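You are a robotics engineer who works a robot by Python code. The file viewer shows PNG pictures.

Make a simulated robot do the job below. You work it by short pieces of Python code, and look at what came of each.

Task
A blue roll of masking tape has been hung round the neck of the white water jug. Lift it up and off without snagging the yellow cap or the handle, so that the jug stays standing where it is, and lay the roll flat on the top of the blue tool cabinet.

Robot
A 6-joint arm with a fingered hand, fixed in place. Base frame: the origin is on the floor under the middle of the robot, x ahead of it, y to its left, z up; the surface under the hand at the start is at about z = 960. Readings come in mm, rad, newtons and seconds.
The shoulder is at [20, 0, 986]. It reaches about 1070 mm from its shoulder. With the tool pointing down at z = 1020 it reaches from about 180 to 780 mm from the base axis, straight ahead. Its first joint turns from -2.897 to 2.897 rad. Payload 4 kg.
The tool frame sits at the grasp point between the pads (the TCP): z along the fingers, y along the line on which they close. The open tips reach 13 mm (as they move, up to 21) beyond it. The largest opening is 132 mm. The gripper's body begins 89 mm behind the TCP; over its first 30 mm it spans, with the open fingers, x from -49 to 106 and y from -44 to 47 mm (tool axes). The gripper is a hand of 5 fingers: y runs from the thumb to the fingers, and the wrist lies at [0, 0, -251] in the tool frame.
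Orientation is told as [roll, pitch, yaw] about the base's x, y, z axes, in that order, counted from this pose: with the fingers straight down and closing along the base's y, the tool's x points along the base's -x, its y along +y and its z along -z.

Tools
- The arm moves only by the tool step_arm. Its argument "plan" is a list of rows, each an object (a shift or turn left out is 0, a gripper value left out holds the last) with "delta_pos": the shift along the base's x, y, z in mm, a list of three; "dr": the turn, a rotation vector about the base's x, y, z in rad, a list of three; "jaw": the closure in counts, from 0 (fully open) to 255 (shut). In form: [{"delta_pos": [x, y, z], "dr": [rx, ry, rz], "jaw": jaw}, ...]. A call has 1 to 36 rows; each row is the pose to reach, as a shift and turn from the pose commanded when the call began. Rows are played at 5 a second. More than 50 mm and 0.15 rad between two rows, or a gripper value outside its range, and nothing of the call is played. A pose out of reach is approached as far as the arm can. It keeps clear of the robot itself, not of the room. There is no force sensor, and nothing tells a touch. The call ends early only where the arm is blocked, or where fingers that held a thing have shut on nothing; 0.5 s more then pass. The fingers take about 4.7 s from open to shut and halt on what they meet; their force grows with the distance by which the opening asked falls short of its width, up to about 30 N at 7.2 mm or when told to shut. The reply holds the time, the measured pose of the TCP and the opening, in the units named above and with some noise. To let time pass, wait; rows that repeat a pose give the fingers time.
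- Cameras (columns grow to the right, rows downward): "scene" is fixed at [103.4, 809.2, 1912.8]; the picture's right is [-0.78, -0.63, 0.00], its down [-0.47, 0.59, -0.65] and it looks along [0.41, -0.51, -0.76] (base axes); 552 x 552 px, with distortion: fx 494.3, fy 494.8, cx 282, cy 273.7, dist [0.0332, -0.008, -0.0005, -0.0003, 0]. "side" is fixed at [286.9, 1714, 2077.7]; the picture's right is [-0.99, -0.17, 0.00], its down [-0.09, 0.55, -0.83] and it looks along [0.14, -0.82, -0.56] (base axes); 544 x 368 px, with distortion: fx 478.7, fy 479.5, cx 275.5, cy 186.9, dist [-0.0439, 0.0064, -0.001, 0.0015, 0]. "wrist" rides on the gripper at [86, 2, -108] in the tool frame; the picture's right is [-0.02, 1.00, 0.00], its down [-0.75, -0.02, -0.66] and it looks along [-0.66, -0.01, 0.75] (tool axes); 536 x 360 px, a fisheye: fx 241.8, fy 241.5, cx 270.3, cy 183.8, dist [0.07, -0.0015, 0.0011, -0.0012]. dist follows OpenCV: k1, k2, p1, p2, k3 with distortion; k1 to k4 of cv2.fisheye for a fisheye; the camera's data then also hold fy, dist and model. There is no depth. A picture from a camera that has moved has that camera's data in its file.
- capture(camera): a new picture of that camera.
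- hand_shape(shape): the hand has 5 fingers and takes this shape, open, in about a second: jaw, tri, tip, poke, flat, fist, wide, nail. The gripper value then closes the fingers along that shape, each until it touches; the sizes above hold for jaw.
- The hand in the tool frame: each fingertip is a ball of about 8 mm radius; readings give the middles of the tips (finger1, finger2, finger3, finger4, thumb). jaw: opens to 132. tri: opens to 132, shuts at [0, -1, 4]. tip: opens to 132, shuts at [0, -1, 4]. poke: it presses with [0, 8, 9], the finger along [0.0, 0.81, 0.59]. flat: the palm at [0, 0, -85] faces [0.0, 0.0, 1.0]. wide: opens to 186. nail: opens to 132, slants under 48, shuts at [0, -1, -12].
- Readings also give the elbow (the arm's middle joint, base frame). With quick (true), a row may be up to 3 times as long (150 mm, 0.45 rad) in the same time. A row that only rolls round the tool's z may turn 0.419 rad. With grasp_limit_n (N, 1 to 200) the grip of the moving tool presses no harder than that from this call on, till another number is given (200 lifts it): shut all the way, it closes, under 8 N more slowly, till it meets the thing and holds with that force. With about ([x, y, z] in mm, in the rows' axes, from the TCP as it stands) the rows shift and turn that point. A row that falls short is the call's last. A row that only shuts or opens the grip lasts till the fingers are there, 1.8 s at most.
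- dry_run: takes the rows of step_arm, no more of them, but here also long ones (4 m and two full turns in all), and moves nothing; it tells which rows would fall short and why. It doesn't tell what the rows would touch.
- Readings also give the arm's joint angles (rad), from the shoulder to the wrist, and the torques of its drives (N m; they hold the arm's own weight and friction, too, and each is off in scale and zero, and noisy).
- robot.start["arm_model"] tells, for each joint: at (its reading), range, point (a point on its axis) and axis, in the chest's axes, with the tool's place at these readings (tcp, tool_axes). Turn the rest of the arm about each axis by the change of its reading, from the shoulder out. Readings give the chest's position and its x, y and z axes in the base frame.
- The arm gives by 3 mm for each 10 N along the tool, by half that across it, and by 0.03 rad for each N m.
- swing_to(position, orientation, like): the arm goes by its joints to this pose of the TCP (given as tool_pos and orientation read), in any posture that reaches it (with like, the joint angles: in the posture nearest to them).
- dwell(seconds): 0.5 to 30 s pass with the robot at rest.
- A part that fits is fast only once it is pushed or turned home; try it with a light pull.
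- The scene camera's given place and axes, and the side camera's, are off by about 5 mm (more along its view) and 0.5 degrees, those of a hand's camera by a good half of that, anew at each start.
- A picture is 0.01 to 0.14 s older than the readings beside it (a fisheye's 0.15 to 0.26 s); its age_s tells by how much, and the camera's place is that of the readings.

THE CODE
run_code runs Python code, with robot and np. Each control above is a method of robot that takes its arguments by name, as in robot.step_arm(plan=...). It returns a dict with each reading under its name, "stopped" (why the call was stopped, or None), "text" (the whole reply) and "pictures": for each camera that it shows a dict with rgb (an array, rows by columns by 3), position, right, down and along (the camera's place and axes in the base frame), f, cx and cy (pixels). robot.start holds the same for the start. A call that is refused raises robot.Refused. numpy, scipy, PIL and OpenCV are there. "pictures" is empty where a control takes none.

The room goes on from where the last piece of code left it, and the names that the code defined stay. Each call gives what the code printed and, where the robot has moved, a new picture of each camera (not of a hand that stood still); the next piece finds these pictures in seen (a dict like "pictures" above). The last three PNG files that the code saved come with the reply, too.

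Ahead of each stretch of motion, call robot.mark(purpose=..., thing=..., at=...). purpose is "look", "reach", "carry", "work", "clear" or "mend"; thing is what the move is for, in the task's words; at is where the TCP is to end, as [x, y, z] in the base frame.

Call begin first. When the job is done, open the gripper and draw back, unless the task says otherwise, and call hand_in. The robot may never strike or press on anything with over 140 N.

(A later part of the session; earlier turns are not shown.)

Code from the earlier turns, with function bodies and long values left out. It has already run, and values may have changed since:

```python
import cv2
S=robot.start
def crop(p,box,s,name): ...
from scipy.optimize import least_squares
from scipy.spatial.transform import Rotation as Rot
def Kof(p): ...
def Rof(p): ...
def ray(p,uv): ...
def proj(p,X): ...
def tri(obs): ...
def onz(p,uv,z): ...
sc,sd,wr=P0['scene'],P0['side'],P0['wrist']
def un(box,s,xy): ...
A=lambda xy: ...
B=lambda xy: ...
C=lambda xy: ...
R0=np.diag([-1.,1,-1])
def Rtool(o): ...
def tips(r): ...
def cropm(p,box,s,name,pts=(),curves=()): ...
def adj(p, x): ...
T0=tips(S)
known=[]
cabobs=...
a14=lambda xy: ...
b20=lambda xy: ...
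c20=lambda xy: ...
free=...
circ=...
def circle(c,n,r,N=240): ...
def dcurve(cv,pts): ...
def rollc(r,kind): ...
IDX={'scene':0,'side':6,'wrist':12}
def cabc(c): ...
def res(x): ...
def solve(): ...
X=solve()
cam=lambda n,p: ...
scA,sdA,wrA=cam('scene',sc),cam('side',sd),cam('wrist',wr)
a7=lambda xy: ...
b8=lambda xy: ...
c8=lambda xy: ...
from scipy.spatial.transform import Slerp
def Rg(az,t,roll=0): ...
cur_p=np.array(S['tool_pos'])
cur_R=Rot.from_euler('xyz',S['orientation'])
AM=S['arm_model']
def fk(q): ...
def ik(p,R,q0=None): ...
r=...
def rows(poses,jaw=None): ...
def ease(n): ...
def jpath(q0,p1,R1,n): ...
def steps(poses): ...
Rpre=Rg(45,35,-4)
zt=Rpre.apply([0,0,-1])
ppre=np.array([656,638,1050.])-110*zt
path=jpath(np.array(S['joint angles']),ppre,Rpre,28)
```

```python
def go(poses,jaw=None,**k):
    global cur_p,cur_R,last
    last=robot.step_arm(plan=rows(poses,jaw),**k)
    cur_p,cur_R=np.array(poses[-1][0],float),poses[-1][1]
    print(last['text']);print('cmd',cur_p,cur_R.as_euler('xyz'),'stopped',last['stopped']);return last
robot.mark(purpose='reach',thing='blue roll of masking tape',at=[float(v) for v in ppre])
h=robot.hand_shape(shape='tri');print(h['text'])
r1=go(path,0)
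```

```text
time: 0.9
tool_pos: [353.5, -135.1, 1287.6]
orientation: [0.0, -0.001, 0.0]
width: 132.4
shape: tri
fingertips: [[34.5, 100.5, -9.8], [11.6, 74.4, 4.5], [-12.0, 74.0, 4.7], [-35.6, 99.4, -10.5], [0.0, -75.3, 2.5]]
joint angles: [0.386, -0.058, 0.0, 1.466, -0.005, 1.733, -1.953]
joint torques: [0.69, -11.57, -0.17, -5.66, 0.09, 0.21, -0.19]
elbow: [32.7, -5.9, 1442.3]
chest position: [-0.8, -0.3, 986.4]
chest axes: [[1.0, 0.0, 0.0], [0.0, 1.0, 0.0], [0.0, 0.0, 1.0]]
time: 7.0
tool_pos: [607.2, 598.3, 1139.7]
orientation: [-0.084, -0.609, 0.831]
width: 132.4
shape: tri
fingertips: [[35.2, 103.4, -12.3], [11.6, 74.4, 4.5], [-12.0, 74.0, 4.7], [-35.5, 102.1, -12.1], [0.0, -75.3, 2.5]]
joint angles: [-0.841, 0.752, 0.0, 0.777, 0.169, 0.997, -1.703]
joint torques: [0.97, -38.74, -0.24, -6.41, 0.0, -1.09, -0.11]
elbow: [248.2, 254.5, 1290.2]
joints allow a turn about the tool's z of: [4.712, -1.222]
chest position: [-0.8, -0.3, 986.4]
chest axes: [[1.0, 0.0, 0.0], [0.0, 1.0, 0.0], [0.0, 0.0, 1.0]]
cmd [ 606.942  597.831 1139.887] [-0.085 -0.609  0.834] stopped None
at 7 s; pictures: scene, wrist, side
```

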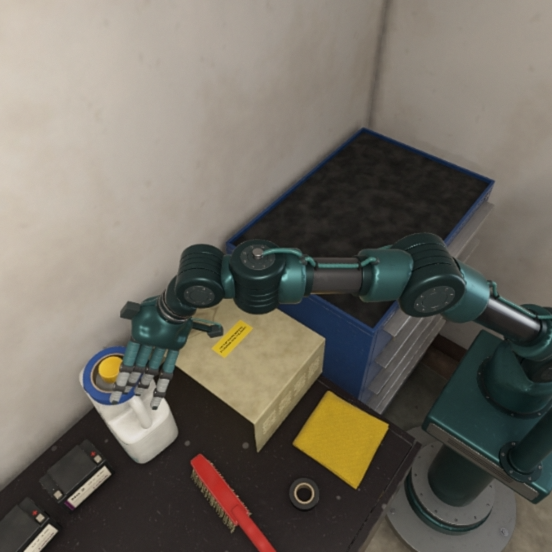

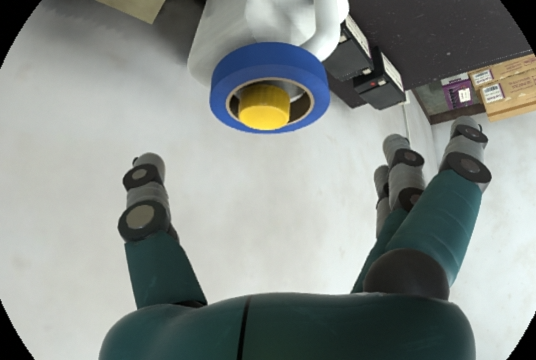

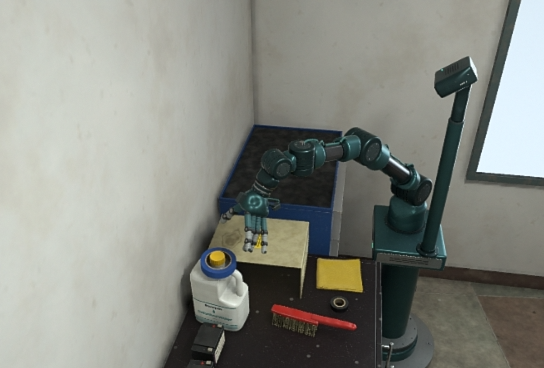

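```python
P1=dict(seen);w1=P1['wrist']
cropm(w1,(200,30,340,145),8,'a.png')
cropm(w1,(200,30,340,145),8,'b.png',curves=[proj(cam('wrist',w1),rollc(X[24:32],k)) for k in ('top','bot','core')])
cropm(P1['scene'],(95,345,180,420),12,'c.png',proj(scA,tips(r1)))
```

```text
at 7 s; pictures: a.png, b.png, c.png
```

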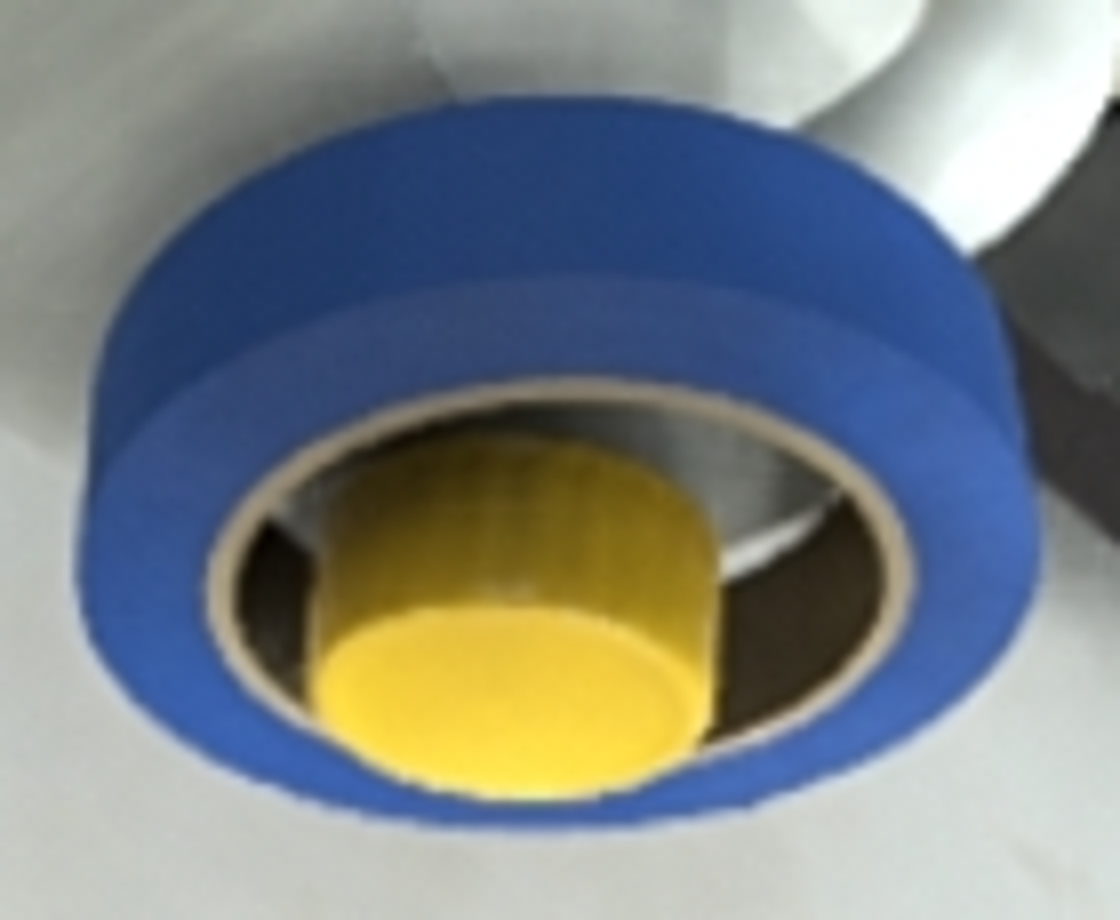

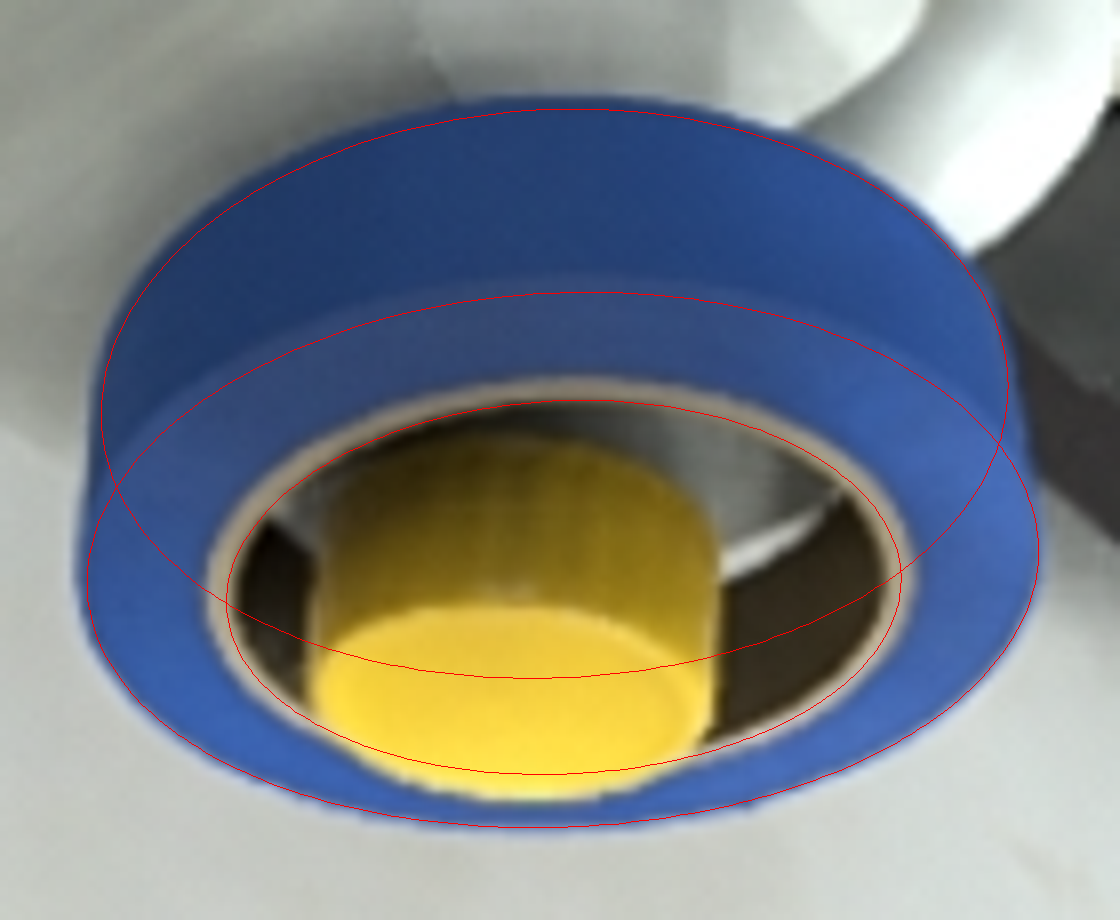

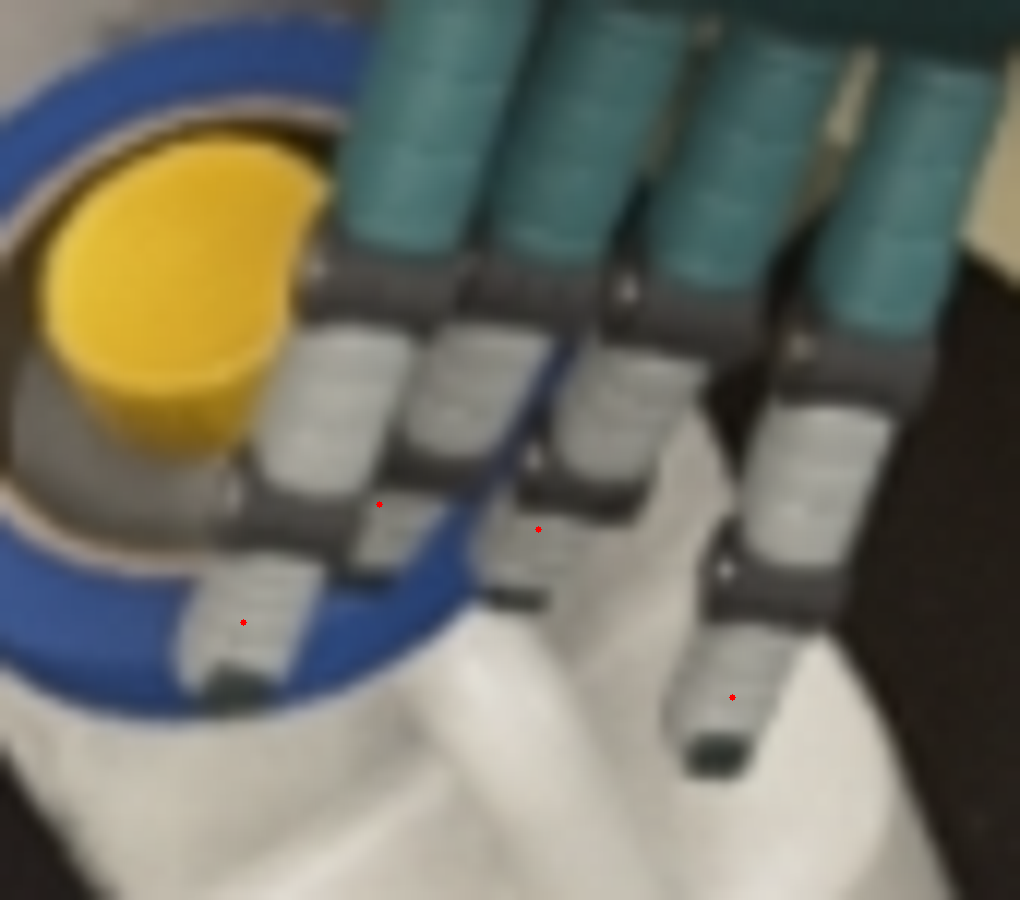

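```python
d8=lambda xy:un((200,30),8,xy)
circ+=[('wrist',w1,'bot',[d8(x) for x in [(105,335),(170,215),(300,138),(450,102),(570,94),(700,105),(830,145),(930,212),(995,300)]]),
('wrist',w1,'top',[d8(x) for x in [(77,580),(105,670),(200,755),(350,810),(540,830),(750,803),(900,740),(1000,655),(1042,550),(570,273),(300,333),(850,322)]]),
('wrist',w1,'core',[d8(x) for x in [(222,590),(255,505),(350,433),(470,395),(580,388),(700,405),(820,465),(900,570),(870,660),(780,728),(255,680)]])]
free[0].append(('wrist',w1,d8((512,703))))
T1=tips(r1)
for i,xy in zip([3,2,1,0],[(238,645),(372,528),(528,548),(724,712)]): known.append(('scene',sc,T1[i],un((95,345),12,xy),1.0))
X=solve();scA,sdA,wrA=cam('scene',sc),cam('side',sd),cam('wrist',wr)
w1A=cam('wrist',w1)
print('handle',tri([(scA,a7((530,500))),(sdA,b8((500,352))),(w1A,d8((985,140)))]))
print('handle2',tri([(scA,a7((510,468))),(sdA,b8((472,336))),(w1A,d8((900,180)))]))
capz=X[34]
print(onz(w1A,[d8((308,695)),d8((716,710))],capz))
rc=X[24:27];rn=np.array([X[27],X[28],1]);rn/=np.linalg.norm(rn)
print(np.degrees(np.arccos(rn[2])),np.degrees(np.arctan2(rn[1],rn[0])))
```

```text
cost 31.111760998167693 189
[[ 0.006 -0.003 -0.007  2.996 -0.736 -0.79 ]
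 [-0.001  0.001  0.001  1.233 -0.787  7.897]
 [-0.001  0.     0.001 -0.41   1.879  0.798]]
cab [ 556.7   -149.532  970.103    0.001  454.26   674.014] [1.198 1.357 1.361 0.002 1.598 1.984]
roll [ 656.275  637.564 1046.329   -0.085    0.044   55.533   39.355   25.698] [0.72  0.656 0.718 0.005 0.005 0.234 0.193 0.367]
[[ 658.682  635.297 1071.574]
 [ 751.839  263.878  946.66 ]
 [ 412.394  257.932  950.001]]
handle (array([ 596.6,  644.2, 1016. ]), [array([0.1, 0.8]), array([-0.6, -0.5]), array([ 0.7, -1. ])])
handle2 (array([ 607.3,  641.4, 1018.9]), [array([0.1, 0.5]), array([-0.2, -0.2]), array([-0.1, -0.2])])
[[ 674.914  618.207 1071.574]
 [ 642.036  651.22  1071.574]]
5.472978786659802 152.96009356964257
at 7 s; pictures: none, as the robot has not moved
```

```python
def totool(r,P):return (np.array(P)-np.array(r['tool_pos']))@Rtool(r['orientation'])
def onx(uv,x):
    d=ray(wrA,uv)[0]@Rtool(S['orientation']);o=totool(S,wrA['position']);return o+d*(x-o[0])/d[0]
print('f1 dip',onx(C((850,233)),44),'pip',onx(C((882,305)),45),'mcp',onx(C((812,565)),35))
print('th dip',onx(C((280,350)),10.5),'pip',onx(C((280,432)),12))
rc=X[24:27].copy()
def Rroll(az,trel):
    e1=np.array([np.cos(np.radians(az)),np.sin(np.radians(az)),0]);e1-=rn*(e1@rn);e1/=np.linalg.norm(e1)
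    return Rot.from_matrix(np.c_[e1,np.cross(rn,e1),rn])*Rot.from_euler('y',-trel,degrees=True)
gt=np.array([0,-0.7,8.])
hpts=np.array([[596.6,644.2,1016.],[607.3,641.4,1018.9],[620,640,1020],[602,643,1018]])
for az in (38,42,45):
  for tr in (33,34,35):
    R=Rroll(az,tr);M=R.as_matrix()@R0;p=rc+2.5*rn-M@gt
    T=p+np.array(r1['fingertips'])@M.T
    print(az,tr,p,ik(p,R,r1['joint angles']),np.linalg.norm(T[:,None]-hpts,axis=2).min(1))
```

```text
f1 dip [ 44.     67.295 -21.865] pip [ 45.     56.213 -51.547] mcp [ 35.     30.772 -88.512]
th dip [ 10.5   -69.162 -17.403] pip [ 12.    -55.35  -47.448]
38 33 [ 651.642  635.82  1055.261] (array([-0.877,  1.015,  0.   ,  0.478,  0.377,  1.023, -1.769]), np.float64(2.2737367544323206e-13)) [ 64.852  50.594  69.336 106.299 108.37 ]
38 34 [ 651.557  635.745 1055.18 ] (array([-0.874,  0.98 ,  0.   ,  0.561,  0.342,  0.961, -1.733]), np.float64(1.1368683772161603e-13)) [ 64.582  50.538  69.294 106.136 108.337]
38 35 [ 651.473  635.671 1055.097] (array([-0.873,  0.954,  0.   ,  0.623,  0.32 ,  0.909, -1.71 ]), np.float64(2.0644475752149936e-13)) [ 64.321  50.485  69.249 105.969 108.304]
42 33 [ 651.799  635.558 1055.286] (array([-0.852,  0.987,  0.   ,  0.536,  0.264,  1.002, -1.747]), np.float64(3.410605131648481e-13)) [ 62.056  46.808  65.99  103.119 109.713]
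42 34 [ 651.719  635.476 1055.206] (array([-0.85 ,  0.96 ,  0.   ,  0.601,  0.243,  0.948, -1.726]), np.float64(2.558155050796191e-13)) [ 61.772  46.743  65.953 102.969 109.681]
42 35 [ 651.64   635.396 1055.123] (array([-0.849,  0.937,  0.   ,  0.655,  0.227,  0.899, -1.71 ]), np.float64(2.2737367544323206e-13)) [ 61.496  46.681  65.913 102.814 109.65 ]
45 33 [ 651.928  635.368 1055.305] (array([-0.835,  0.976,  0.   ,  0.557,  0.19 ,  0.997, -1.742]), np.float64(2.2737367544323206e-13)) [ 60.222  44.047  63.509 100.696 110.65 ]
45 34 [ 651.853  635.282 1055.225] (array([-0.833,  0.952,  0.   ,  0.616,  0.174,  0.945, -1.727]), np.float64(2.2737367544323206e-13)) [ 59.927  43.974  63.476 100.542 110.62 ]
45 35 [ 651.778  635.198 1055.143] (array([-0.831,  0.931,  0.   ,  0.667,  0.161,  0.898, -1.715]), np.float64(6.821210263296962e-13)) [ 59.64   43.904  63.441 100.384 110.59 ]
at 7 s; pictures: none, as the robot has not moved
```

```python
Rgr=Rroll(45,33);Mg=Rgr.as_matrix()@R0;e1=Rroll(45,0).apply([1,0,0])
pg=rc+2.0*rn+3*e1-Mg@gt
def line(p1,R1,n,p0=None,Ra=None):
    p0=cur_p if p0 is None else p0;Ra=cur_R if Ra is None else Ra
    sl=Slerp([0,1],Rot.concatenate([Ra,R1]))
    return [(p0+(np.array(p1)-p0)*s,sl(min(s,1))) for s in ease(n)]
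path=line(pg,Rgr,9)
print(pg,(cur_p-pg)@Mg,ik(pg,Rgr,r1['joint angles']))
t=robot.dry_run(plan=rows(path))['text'];print(t)
if t.startswith('every row'):
    robot.mark(purpose='reach',thing='blue roll of masking tape',at=[float(v) for v in pg])
    r2=go(path,0)
```

```text
[ 654.085  637.473 1054.896] [   2.021   -2.432 -104.917] (array([-0.835,  0.996,  0.   ,  0.515,  0.197,  1.018, -1.75 ]), np.float64(4.547473508864641e-13))
every row is in reach
fingertips at the last pose, as now bent (base frame): [[557.0, 684.0, 1036.0], [598.0, 684.0, 1038.0], [611.0, 699.0, 1051.0], [595.0, 727.0, 1075.0], [709.0, 585.0, 1060.0]]
time: 9.3
tool_pos: [653.7, 636.7, 1055.5]
orientation: [-0.116, -0.601, 0.847]
width: 132.4
shape: tri
fingertips: [[35.2, 103.4, -12.3], [11.6, 74.4, 4.5], [-12.0, 74.0, 4.7], [-35.5, 102.1, -12.1], [0.0, -75.3, 2.5]]
joint angles: [-0.838, 0.997, 0.0, 0.515, 0.209, 1.018, -1.758]
joint torques: [0.28, -42.53, -0.07, -6.51, 0.19, -0.8, -0.22]
elbow: [291.0, 301.7, 1201.3]
joints allow a turn about the tool's z of: [4.712, -1.222]
chest position: [-0.8, -0.3, 986.4]
chest axes: [[1.0, 0.0, 0.0], [0.0, 1.0, 0.0], [0.0, 0.0, 1.0]]
cmd [ 654.085  637.473 1054.896] [-0.11  -0.603  0.848] stopped None
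at 9 s; pictures: scene, wrist, side
```

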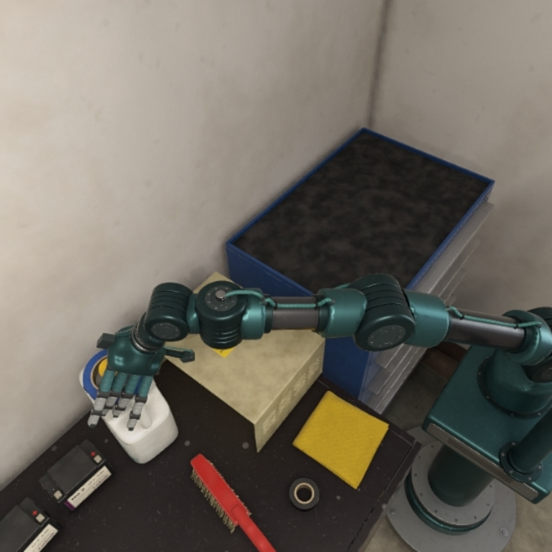

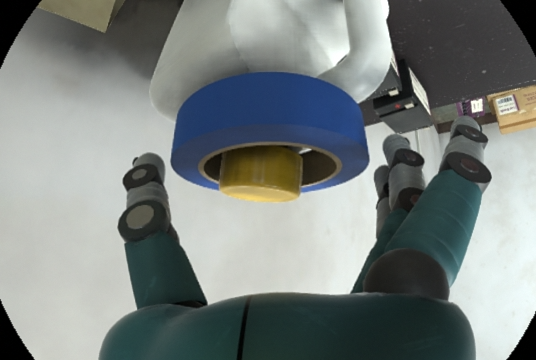

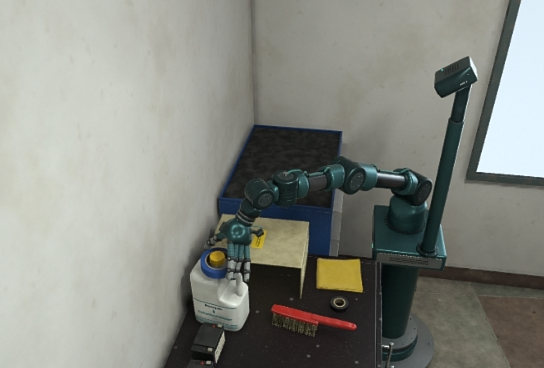

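```python
P2=dict(seen);w2=P2['wrist']
cropm(w2,(115,55,435,225),4,'a.png',proj(cam('wrist',w2),tips(r2)),curves=[proj(cam('wrist',w2),rollc(X[24:32],k)) for k in ('top','bot','core')])
cropm(P2['side'],(190,230,260,300),14,'b.png',proj(sdA,tips(r2)))
print((tips(r2)-rc)@Rroll(45,0).as_matrix())
```

```text
[[-37.976 103.874   0.013]
 [ -9.153  74.752  -1.129]
 [ 10.768  74.332  11.526]
 [ 21.484 102.519  38.262]
 [ -1.104 -74.942   7.575]]
at 9 s; pictures: a.png, b.png
```

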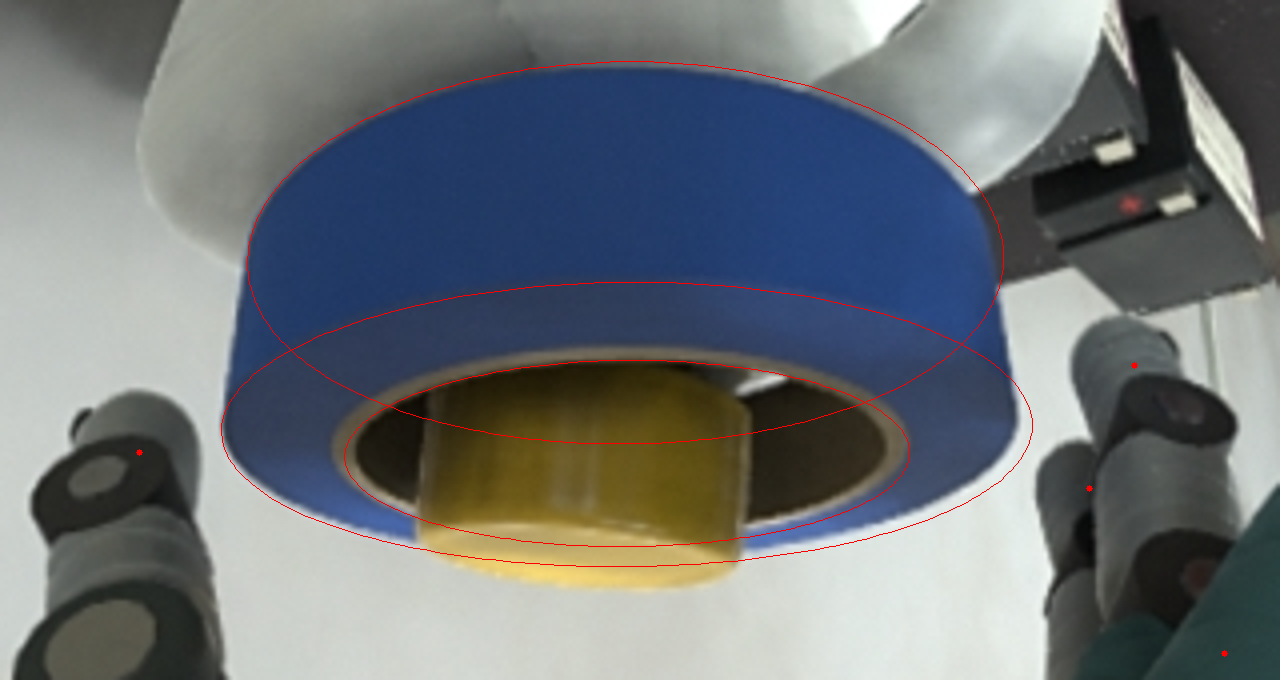

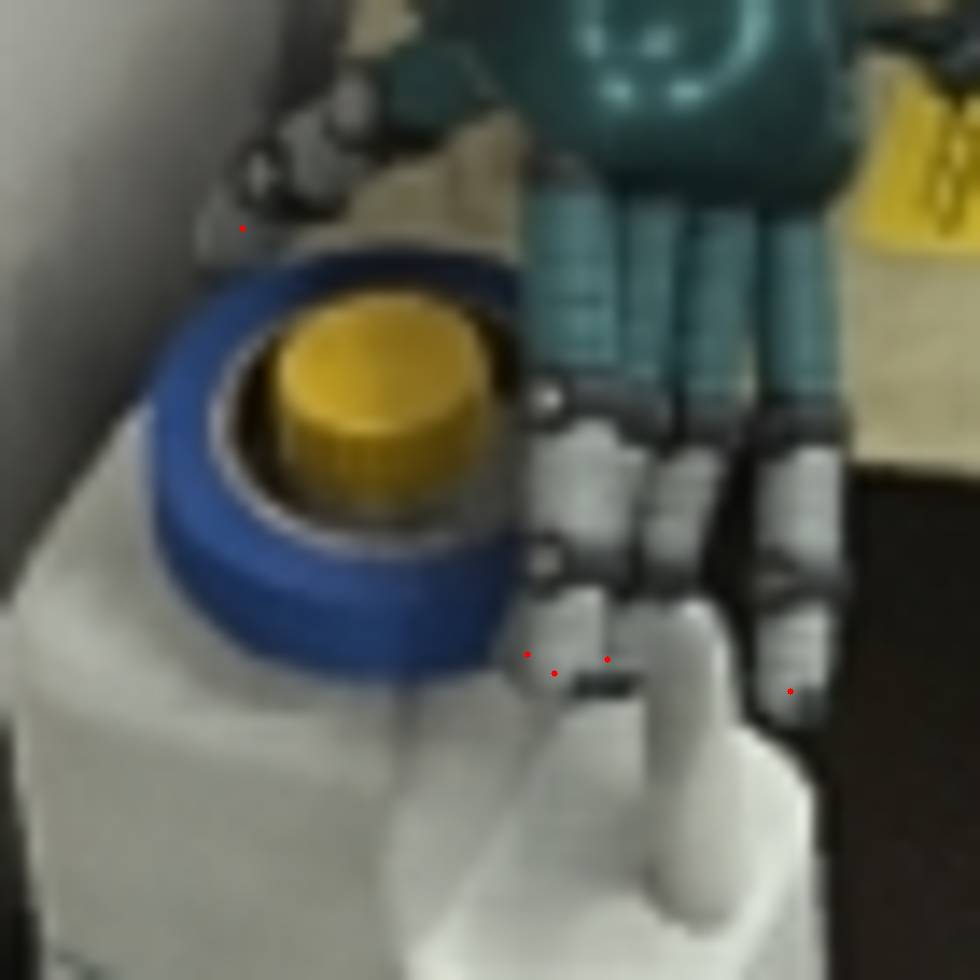

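```python
pg2=pg-1.6*rn+1.0*e1
robot.mark(purpose='reach',thing='blue roll of masking tape',at=[float(v) for v in pg2])
r3=go([(pg2,Rgr),(pg2,Rgr)],[12,255],grasp_limit_n=12)
```

```text
time: 11.5
tool_pos: [655.4, 636.4, 1052.2]
orientation: [-0.115, -0.601, 0.848]
width: 104.0
shape: tri
fingertips: [[34.8, 91.7, -3.1], [12.0, 58.6, 4.5], [-12.0, 58.5, 6.1], [-35.1, 91.9, -2.8], [-0.2, -64.4, 3.9]]
joint angles: [-0.836, 0.998, 0.0, 0.513, 0.208, 1.016, -1.758]
joint torques: [0.1, -42.67, -0.19, -6.57, 0.06, -0.92, -0.22]
elbow: [291.4, 299.4, 1200.7]
joints allow a turn about the tool's z of: [4.712, -1.222]
chest position: [-0.8, -0.3, 986.4]
chest axes: [[1.0, 0.0, 0.0], [0.0, 1.0, 0.0], [0.0, 0.0, 1.0]]
cmd [ 654.926  638.112 1053.332] [-0.11  -0.603  0.848] stopped None
at 12 s; pictures: scene, wrist, side
```

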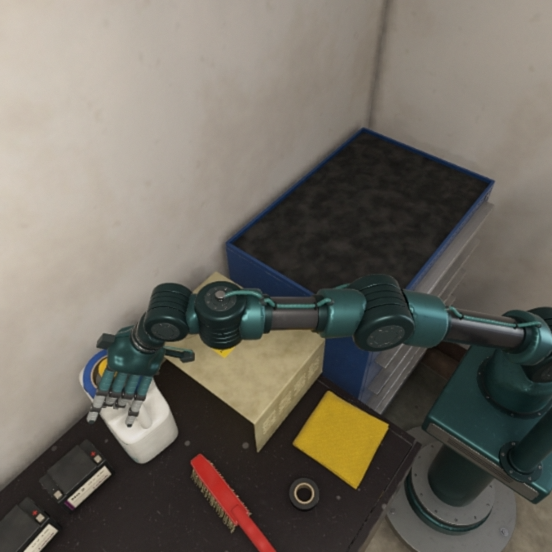

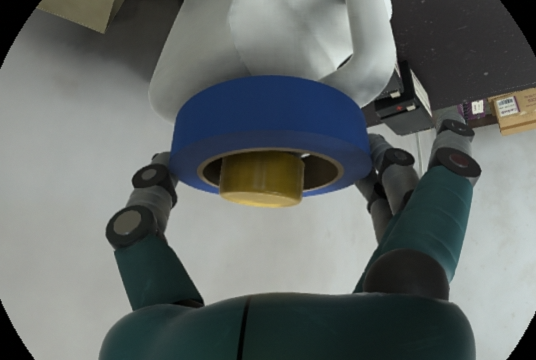

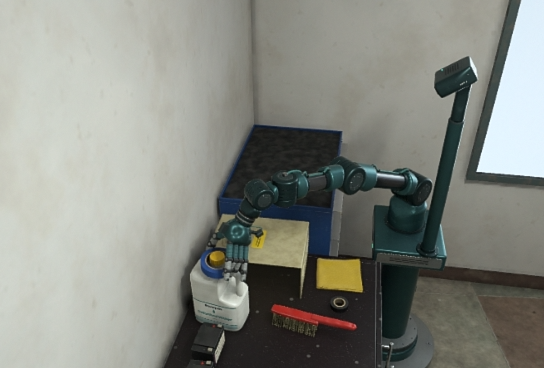

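```python
P3=dict(seen)
ct=totool(r3,rc);print('roll centre in tool',ct)
def pose_c(c,R):return (np.array(c)-R.as_matrix()@R0@ct,R)
c0=cur_p+Mg@ct
Rl=Rg(45,40,-3);sl=Slerp([0,1],Rot.concatenate([Rgr,Rl]))
path=[]
for s in ease(11):
    k=min(1,s*2.5);c=np.r_[c0[:2]+(np.array([658.4,635.8])-c0[:2])*k,c0[2]+(1112-c0[2])*s]
    path.append(pose_c(c,sl(min(s,1))))
print([round(ik(p,R,r3['joint angles'])[0][3],2) for p,R in path])
t=robot.dry_run(plan=rows(path))['text'];print(t)
if t.startswith('every row'):
    robot.mark(purpose='carry',thing='blue roll of masking tape',at=[float(v) for v in path[-1][0]])
    r4=go(path)
```

```text
roll centre in tool [2.123 0.763 5.612]
[np.float64(0.51), np.float64(0.51), np.float64(0.52), np.float64(0.53), np.float64(0.53), np.float64(0.53), np.float64(0.53), np.float64(0.53), np.float64(0.52), np.float64(0.52), np.float64(0.52)]
every row is in reach
fingertips at the last pose, as now bent (base frame): [[573.0, 678.0, 1093.0], [612.0, 671.0, 1103.0], [625.0, 685.0, 1118.0], [609.0, 717.0, 1138.0], [704.0, 590.0, 1118.0]]
time: 14.3
tool_pos: [658.1, 633.2, 1119.8]
orientation: [-0.066, -0.689, 0.824]
width: 107.5
shape: tri
fingertips: [[34.6, 79.0, 2.2], [12.5, 58.0, 5.5], [-12.4, 58.7, 5.8], [-34.1, 87.0, 0.3], [-0.2, -64.9, 3.0]]
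joint angles: [-0.808, 0.939, 0.0, 0.489, 0.11, 1.019, -1.676]
joint torques: [0.7, -42.43, -0.11, -6.69, 0.18, -1.25, -0.2]
elbow: [289.5, 283.8, 1222.2]
joints allow a turn about the tool's z of: [4.712, -1.222]
chest position: [-0.8, -0.3, 986.4]
chest axes: [[1.0, 0.0, 0.0], [0.0, 1.0, 0.0], [0.0, 0.0, 1.0]]
cmd [ 657.328  634.07  1117.696] [-0.068 -0.697  0.829] stopped None
at 14 s; pictures: scene, wrist, side
```

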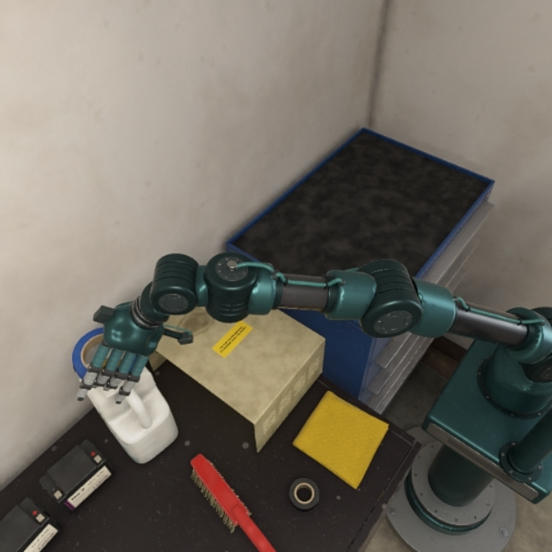

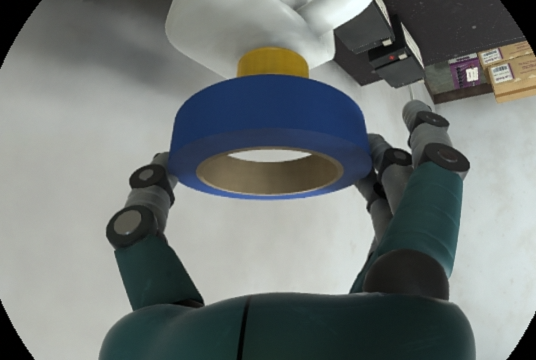

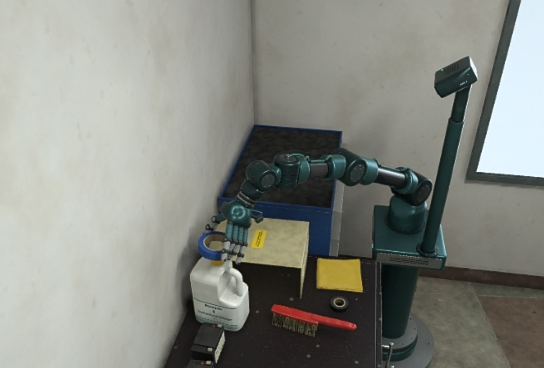

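```python
P4=dict(seen);w4=P4['wrist']
from scipy.ndimage import map_coordinates,gaussian_filter
cropm(w4,(140,60,400,215),4,'a.png')
# mat height by plane sweep
def gray(p):return np.asarray(p['rgb']).astype(float).mean(2)
def ortho(p,z,xs,ys):
    G=np.stack(np.meshgrid(xs,ys,indexing='ij'),-1).reshape(-1,2);uv=proj(p,np.c_[G,np.full(len(G),z)])
    return map_coordinates(gaussian_filter(gray(p),0.6),[uv[:,1],uv[:,0]],order=1).reshape(len(xs),len(ys))
def bp(a):
    a=gaussian_filter(a,1.2)-gaussian_filter(a,6);return (a-a.mean())/a.std()
xs=np.arange(370,720,2.);ys=np.arange(-300,60,2.)
for z in range(948,974,2):
    a,b,c=[bp(ortho(p,z,xs,ys)) for p in (scA,sdA,wrA)]
    print(z,round((a*c).mean(),3),round((b*c).mean(),3),round((a*b).mean(),3))
```

```text
948 0.297 0.052 0.739
950 0.422 0.184 0.81
952 0.559 0.358 0.87
954 0.697 0.557 0.916
956 0.821 0.748 0.947
958 0.915 0.885 0.959
960 0.965 0.93 0.953
962 0.962 0.866 0.927
964 0.908 0.713 0.883
966 0.811 0.511 0.824
968 0.685 0.305 0.752
970 0.544 0.131 0.672
972 0.404 0.004 0.585
at 14 s; pictures: a.png
```

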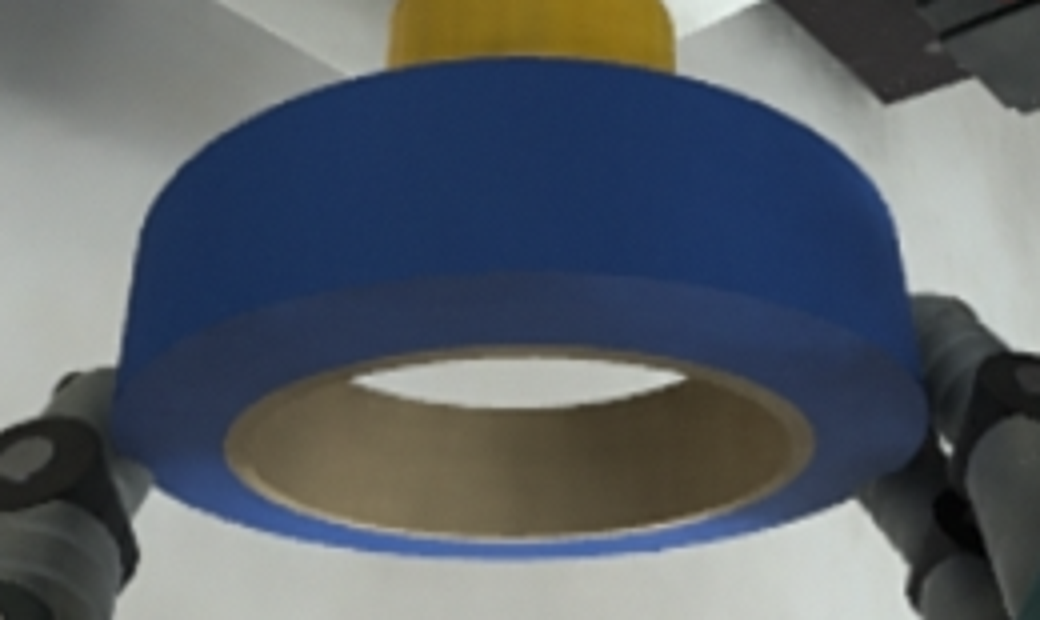

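```python
e4=lambda xy:un((140,60),4,xy)
ob4=[('bot',[e4(x) for x in [(150,210),(200,147),(300,92),(400,65),(520,55),(650,67),(760,101),(850,158),(890,215)]]),
('top',[e4(x) for x in [(160,490),(250,526),(380,551),(520,559),(660,551),(780,526),(860,497),(929,415),(113,425),(520,271),(300,292),(750,293)]]),
('coreo',[e4(x) for x in [(222,445),(815,440),(520,345),(300,378),(740,376),(300,511),(740,508)]])]
def fitroll(w,ob,x0):
    def f(x):
        r=np.r_[x,X[29],40.7,X[31]];return np.concatenate([dcurve(proj(w,rollc(r,'core' if k=='coreo' else k)),p) for k,p in ob])
    s=least_squares(f,x0,x_scale='jac');print('rms',np.sqrt((s.fun**2).mean()));return s.x
x4=fitroll(cam('wrist',w4),ob4,[658,636,1112,-.1,-.05]);print(x4)
n4=np.array([x4[3],x4[4],1]);n4/=np.linalg.norm(n4)
ct=totool(r4,x4[:3]);nt=n4@Rtool(r4['orientation']);print(ct,nt,np.degrees(np.arctan2(-nt[0],-nt[2])))
print('tip heights over roll mid-plane',(np.array(r4['fingertips'])-ct)@nt)
def Rlevel(az):
    R=Rg(az,33);n=R.as_matrix()@R0@nt;ax=np.cross(n,[0,0,1]);return Rot.from_rotvec(ax/np.linalg.norm(ax)*np.arcsin(np.linalg.norm(ax)))*R
cpl=np.array([600.,-20,960+12.7])
Rp=Rlevel(0);pa,_=pose_c(cpl+[0,0,45],Rp)
# smooth curve: leave level above the cap, sink over the cabinet
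def bez(P,s):
    P=np.array(P,float)
    while len(P)>1:P=P[:-1]*(1-s)+P[1:]*s
    return P[0]
ctrl=[cur_p,[620,440,1135],[610,40,1130],pa]
ss=np.linspace(0,1,400);cv=np.array([bez(ctrl,s) for s in ss]);L=np.r_[0,np.cumsum(np.linalg.norm(np.diff(cv,axis=0),axis=1))]
sl=Slerp([0,1],Rot.concatenate([cur_R,Rp]))
path=[(bez(ctrl,np.interp(s*L[-1],L,ss)),sl(min(s,1))) for s in ease(26)]
print(steps(path));
for p,R in path[::2]:print(p.round(),ik(p,R,r4['joint angles'])[0])
print(robot.dry_run(plan=rows(path+[pose_c(cpl,Rp)]))['text'])
```

```text
rms 0.5012086253933729
[ 659.686  633.112 1112.482   -0.13    -0.061]
[ 3.871 -0.806  6.36 ] [-0.528 -0.002 -0.849] 31.858717891431915
tip heights over roll mid-plane [-12.881  -3.968   8.919  24.975   5.159]
(np.float64(37.23488031888836), 0.0440047435534838)
[ 656.  626. 1118.] [-0.803  0.89   0.     0.597  0.098  0.956 -1.663]
[ 651.  599. 1120.] [-0.787  0.794  0.     0.784  0.099  0.871 -1.643]
[ 645.  557. 1123.] [-0.76   0.689  0.     0.978  0.103  0.79  -1.62 ]
[ 639.  504. 1125.] [-0.72   0.582  0.     1.166  0.107  0.72  -1.595]
[ 632.  441. 1125.] [-0.664  0.478  0.     1.339  0.107  0.664 -1.572]
[ 626.  371. 1124.] [-0.59   0.383  0.     1.492  0.101  0.621 -1.553]
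[ 621.  297. 1120.] [-0.496  0.301  0.     1.621  0.086  0.589 -1.543]
[ 616.  223. 1114.] [-0.387  0.238  0.     1.725  0.062  0.563 -1.544]
[ 612.  154. 1104.] [-0.271  0.197  0.     1.806  0.034  0.539 -1.554]
[ 609.   92. 1090.] [-0.158  0.179  0.     1.867  0.006  0.511 -1.571]
[ 605.   41. 1072.] [-0.062  0.179  0.     1.914 -0.015  0.475 -1.589]
[ 603.    5. 1051.] [ 0.005  0.193  0.     1.954 -0.026  0.431 -1.601]
[ 601.  -15. 1032.] [ 0.039  0.211  0.     1.986 -0.026  0.387 -1.604]
every row is in reach
fingertips at the last pose, as now bent (base frame): [[572.0, 60.0, 959.0], [592.0, 39.0, 970.0], [613.0, 39.0, 982.0], [630.0, 68.0, 999.0], [601.0, -83.0, 978.0]]
at 14 s; pictures: scene, wrist, side
```

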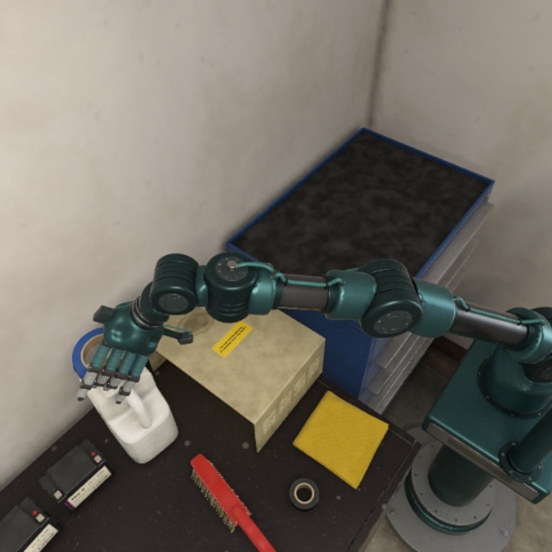

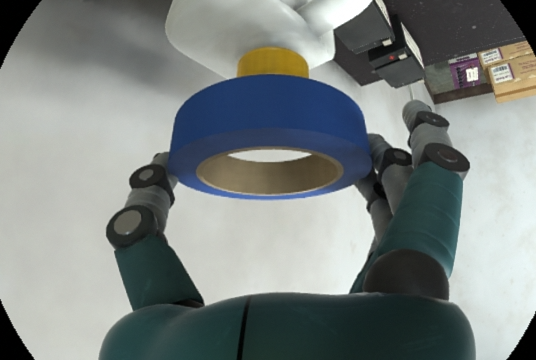

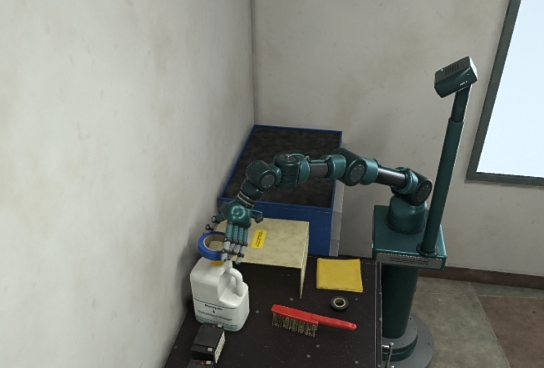

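```python
Rp=Rot.from_rotvec(np.array([80,28,0])/85*np.radians(3.5))*Rlevel(0);pa,_=pose_c(cpl+[0,0,45],Rp)
ctrl=[cur_p,[620,440,1135],[610,40,1130],pa]
cv=np.array([bez(ctrl,s) for s in ss]);L=np.r_[0,np.cumsum(np.linalg.norm(np.diff(cv,axis=0),axis=1))]
sl=Slerp([0,1],Rot.concatenate([cur_R,Rp]))
path=[(bez(ctrl,np.interp(s*L[-1],L,ss)),sl(min(s,1))) for s in ease(26)]
robot.mark(purpose='carry',thing='blue roll of masking tape',at=[float(v) for v in pa])
r5=go(path)
```

```text
time: 19.8
tool_pos: [601.3, -20.3, 1024.1]
orientation: [0.062, -0.529, -0.031]
width: 107.5
shape: tri
fingertips: [[34.6, 79.0, 2.2], [12.5, 58.0, 5.5], [-12.4, 58.7, 5.8], [-34.1, 87.0, 0.3], [-0.2, -64.9, 3.0]]
joint angles: [0.089, 0.23, 0.0, 1.972, -0.099, 0.41, -1.58]
joint torques: [0.57, -21.81, -0.13, -5.88, -0.08, -1.08, -0.21]
elbow: [164.5, -12.8, 1416.5]
joints allow a turn about the tool's z of: [4.538, -1.396]
chest position: [-0.8, -0.3, 986.4]
chest axes: [[1.0, 0.0, 0.0], [0.0, 1.0, 0.0], [0.0, 0.0, 1.0]]
cmd [ 600.081  -19.605 1025.178] [ 0.064 -0.535 -0.033] stopped None
at 20 s; pictures: scene, wrist, side
```

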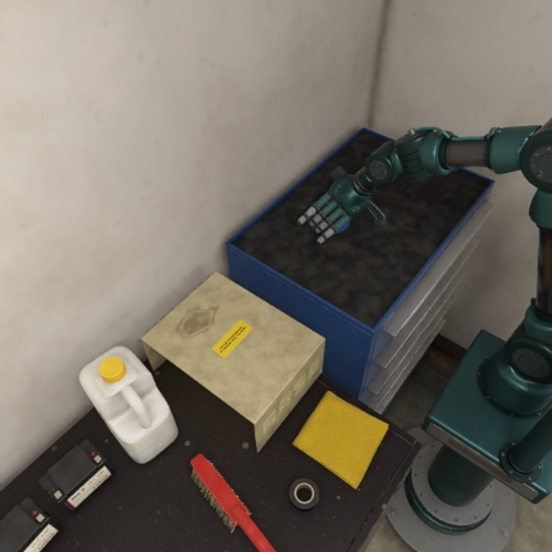

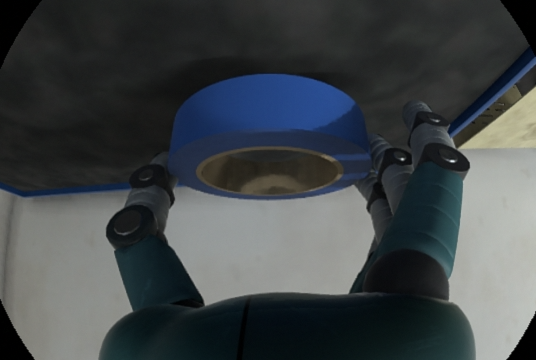

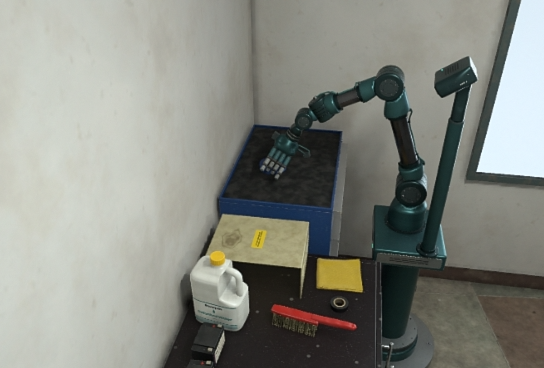

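```python
P5=dict(seen);w5=cam('wrist',P5['wrist'])
print(onz(w5,[(120,10),(420,10),(120,50),(420,50),(270,5),(270,50)],960))
xs=np.arange(548,580,2.);ys=np.arange(-130,60,2.)
for z in range(954,968,1):
    a,b=[bp(ortho(p,z,xs,ys)) for p in (w5,wrA)];print(z,round((a*b).mean(),3),end='; ')
M5=Rtool(r5['orientation']);c5=np.array(r5['tool_pos'])+M5@ct;n5=M5@nt
print('\nroll',c5,n5,'lowest',circle(c5-n5*12.7,n5,55.5)[:,2].min(),'tips low',tips(r5)[:,2]-8)
print('cam low',[(np.array(r5['tool_pos'])+M5@np.array(v))[2] for v in [(106,-44,-89),(106,47,-89),(106,-20,-100),(86,2,-108)]])
```

```text
[[ 532.259  -90.692  960.   ]
 [ 540.342   66.374  960.   ]
 [ 557.271 -103.785  960.   ]
 [ 569.565   81.156  960.   ]
 [ 543.31   -15.692  960.   ]
 [ 573.707  -16.226  960.   ]]
954 0.796; 955 0.802; 956 0.809; 957 0.797; 958 0.757; 959 0.718; 960 0.669; 961 0.622; 962 0.586; 963 0.553; 964 0.536; 965 0.53; 966 0.527; 967 0.531; 
roll [ 601.174  -20.707 1016.623] [ 0.026 -0.056  0.998] lowest 1000.521127864337 tips low [1000.969 1008.155 1020.5   1037.704 1010.144]
cam low [np.float64(1044.9384972944733), np.float64(1049.8061846068304), np.float64(1055.7004705553945), np.float64(1073.863907054324)]
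at 20 s; pictures: none, as the robot has not moved
```

```python
xs=np.arange(490,720,1.5);ys=np.arange(-330,150,1.5)
mask=np.zeros((360,536),np.uint8)
cv2.fillPoly(mask,[np.array([(48,2),(490,2),(510,35),(460,95),(400,85),(370,55),(270,38),(170,55),(140,130),(100,165),(20,165),(5,90)])],1)
def nb(a,m):
    g=lambda s:gaussian_filter(a*m,s)/np.maximum(gaussian_filter(m,s),1e-3);return g(1.8)-g(8)
def score(z,dx=0,dy=0):
    G=np.stack(np.meshgrid(xs,ys,indexing='ij'),-1).reshape(-1,2);uv=proj(w5,np.c_[G,np.full(len(G),z)])
    m=map_coordinates(mask.astype(float),[uv[:,1],uv[:,0]],order=0).reshape(len(xs),len(ys))
    a=nb(np.log(ortho(w5,z,xs,ys)+5),m)[m>0];b=nb(np.log(ortho(wrA,z,xs+dx,ys+dy)+5),m)[m>0]
    return np.corrcoef(a,b)[0,1]
for z in range(955,965):
    sc_=[(round(score(z,dx,dy),3),dx,dy) for dx in (-4,-2,0,2,4) for dy in (-2,0,2)]
    print(z,round(score(z),3),max(sc_))
```

```text
955 0.577 (np.float64(0.635), 0, 2)
956 0.609 (np.float64(0.647), 0, 2)
957 0.628 (np.float64(0.647), 2, 2)
958 0.631 (np.float64(0.643), 2, 0)
959 0.619 (np.float64(0.635), 2, 0)
960 0.602 (np.float64(0.624), 2, 0)
961 0.573 (np.float64(0.598), 2, 0)
962 0.536 (np.float64(0.573), 4, -2)
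963 0.49 (np.float64(0.54), 4, -2)
964 0.442 (np.float64(0.502), 4, -2)
at 20 s; pictures: none, as the robot has not moved
```

```python
pd=cur_p+[0,0,-43]
robot.mark(purpose='carry',thing='blue roll of masking tape',at=[float(v) for v in pd])
r6=go(line(pd,cur_R,8))
M6=Rtool(r6['orientation']);c6=np.array(r6['tool_pos'])+M6@ct;n6=M6@nt
print('roll',c6,n6,'lowest',circle(c6-n6*12.7,n6,55.5)[:,2].min(),'tips low',tips(r6)[:,2]-8)
```

```text
time: 21.7
tool_pos: [598.7, -20.4, 982.7]
orientation: [0.062, -0.529, -0.031]
width: 107.5
shape: tri
fingertips: [[34.6, 79.0, 2.2], [12.5, 58.0, 5.5], [-12.8, 58.8, 5.6], [-34.1, 87.0, 0.3], [-0.2, -64.9, 3.0]]
joint angles: [0.087, 0.278, 0.0, 2.039, -0.096, 0.297, -1.592]
joint torques: [0.61, -21.77, -0.29, -5.15, -0.28, -0.97, -0.18]
elbow: [180.1, -15.2, 1414.2]
joints allow a turn about the tool's z of: [4.538, -1.396]
chest position: [-0.8, -0.3, 986.4]
chest axes: [[1.0, 0.0, 0.0], [0.0, 1.0, 0.0], [0.0, 0.0, 1.0]]
cmd [600.081 -19.605 982.178] [ 0.064 -0.535 -0.033] stopped None
roll [598.574 -20.807 975.223] [ 0.026 -0.056  0.998] lowest 959.1211278643372 tips low [959.569 966.755 979.48  996.304 968.744]
at 22 s; pictures: scene, wrist, side
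```

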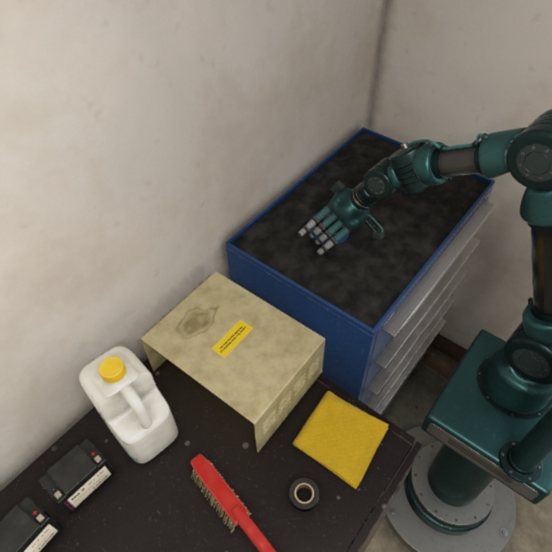

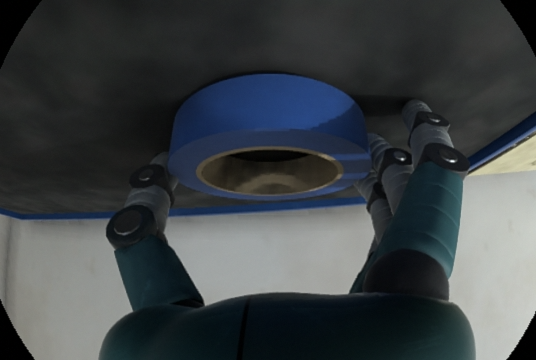

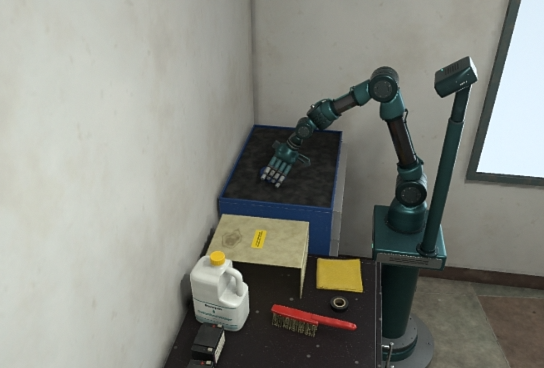

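```python
pu=cur_p+[-70,0,150]
robot.mark(purpose='clear',thing='blue roll of masking tape',at=[float(v) for v in pu])
r7=go([(cur_p,cur_R)],0)
if r7['width']>125:
    r8=go(line(pu,cur_R,9),0)
```

```text
time: 23.5
tool_pos: [598.6, -20.3, 982.4]
orientation: [0.062, -0.529, -0.031]
width: 132.3
shape: tri
fingertips: [[35.4, 101.4, -11.4], [11.4, 73.5, 5.2], [-11.7, 73.4, 5.7], [-35.0, 100.3, -9.4], [-0.1, -76.7, 2.5]]
joint angles: [0.087, 0.278, 0.0, 2.04, -0.096, 0.297, -1.592]
joint torques: [0.73, -22.62, -0.16, -5.31, -0.12, -0.82, -0.16]
elbow: [182.9, -12.9, 1410.8]
joints allow a turn about the tool's z of: [4.538, -1.396]
chest position: [-0.8, -0.3, 986.4]
chest axes: [[1.0, 0.0, 0.0], [0.0, 1.0, 0.0], [0.0, 0.0, 1.0]]
cmd [600.081 -19.605 982.178] [ 0.064 -0.535 -0.033] stopped None
time: 25.7
tool_pos: [531.4, -18.7, 1132.5]
orientation: [0.062, -0.529, -0.031]
width: 132.3
shape: tri
fingertips: [[35.4, 102.8, -13.2], [11.4, 73.5, 5.2], [-11.7, 73.4, 5.7], [-35.0, 98.6, -9.4], [-0.1, -76.7, 2.5]]
joint angles: [0.108, -0.007, 0.0, 1.951, -0.129, 0.668, -1.557]
joint torques: [0.96, -13.81, -0.3, -6.4, -0.21, -0.7, -0.11]
elbow: [58.8, -7.2, 1437.7]
joints allow a turn about the tool's z of: [4.538, -1.396]
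chest position: [-0.8, -0.3, 986.4]
chest axes: [[1.0, 0.0, 0.0], [0.0, 1.0, 0.0], [0.0, 0.0, 1.0]]
cmd [ 530.081  -19.605 1132.178] [ 0.064 -0.535 -0.033] stopped None
at 26 s; pictures: scene, wrist, side
```

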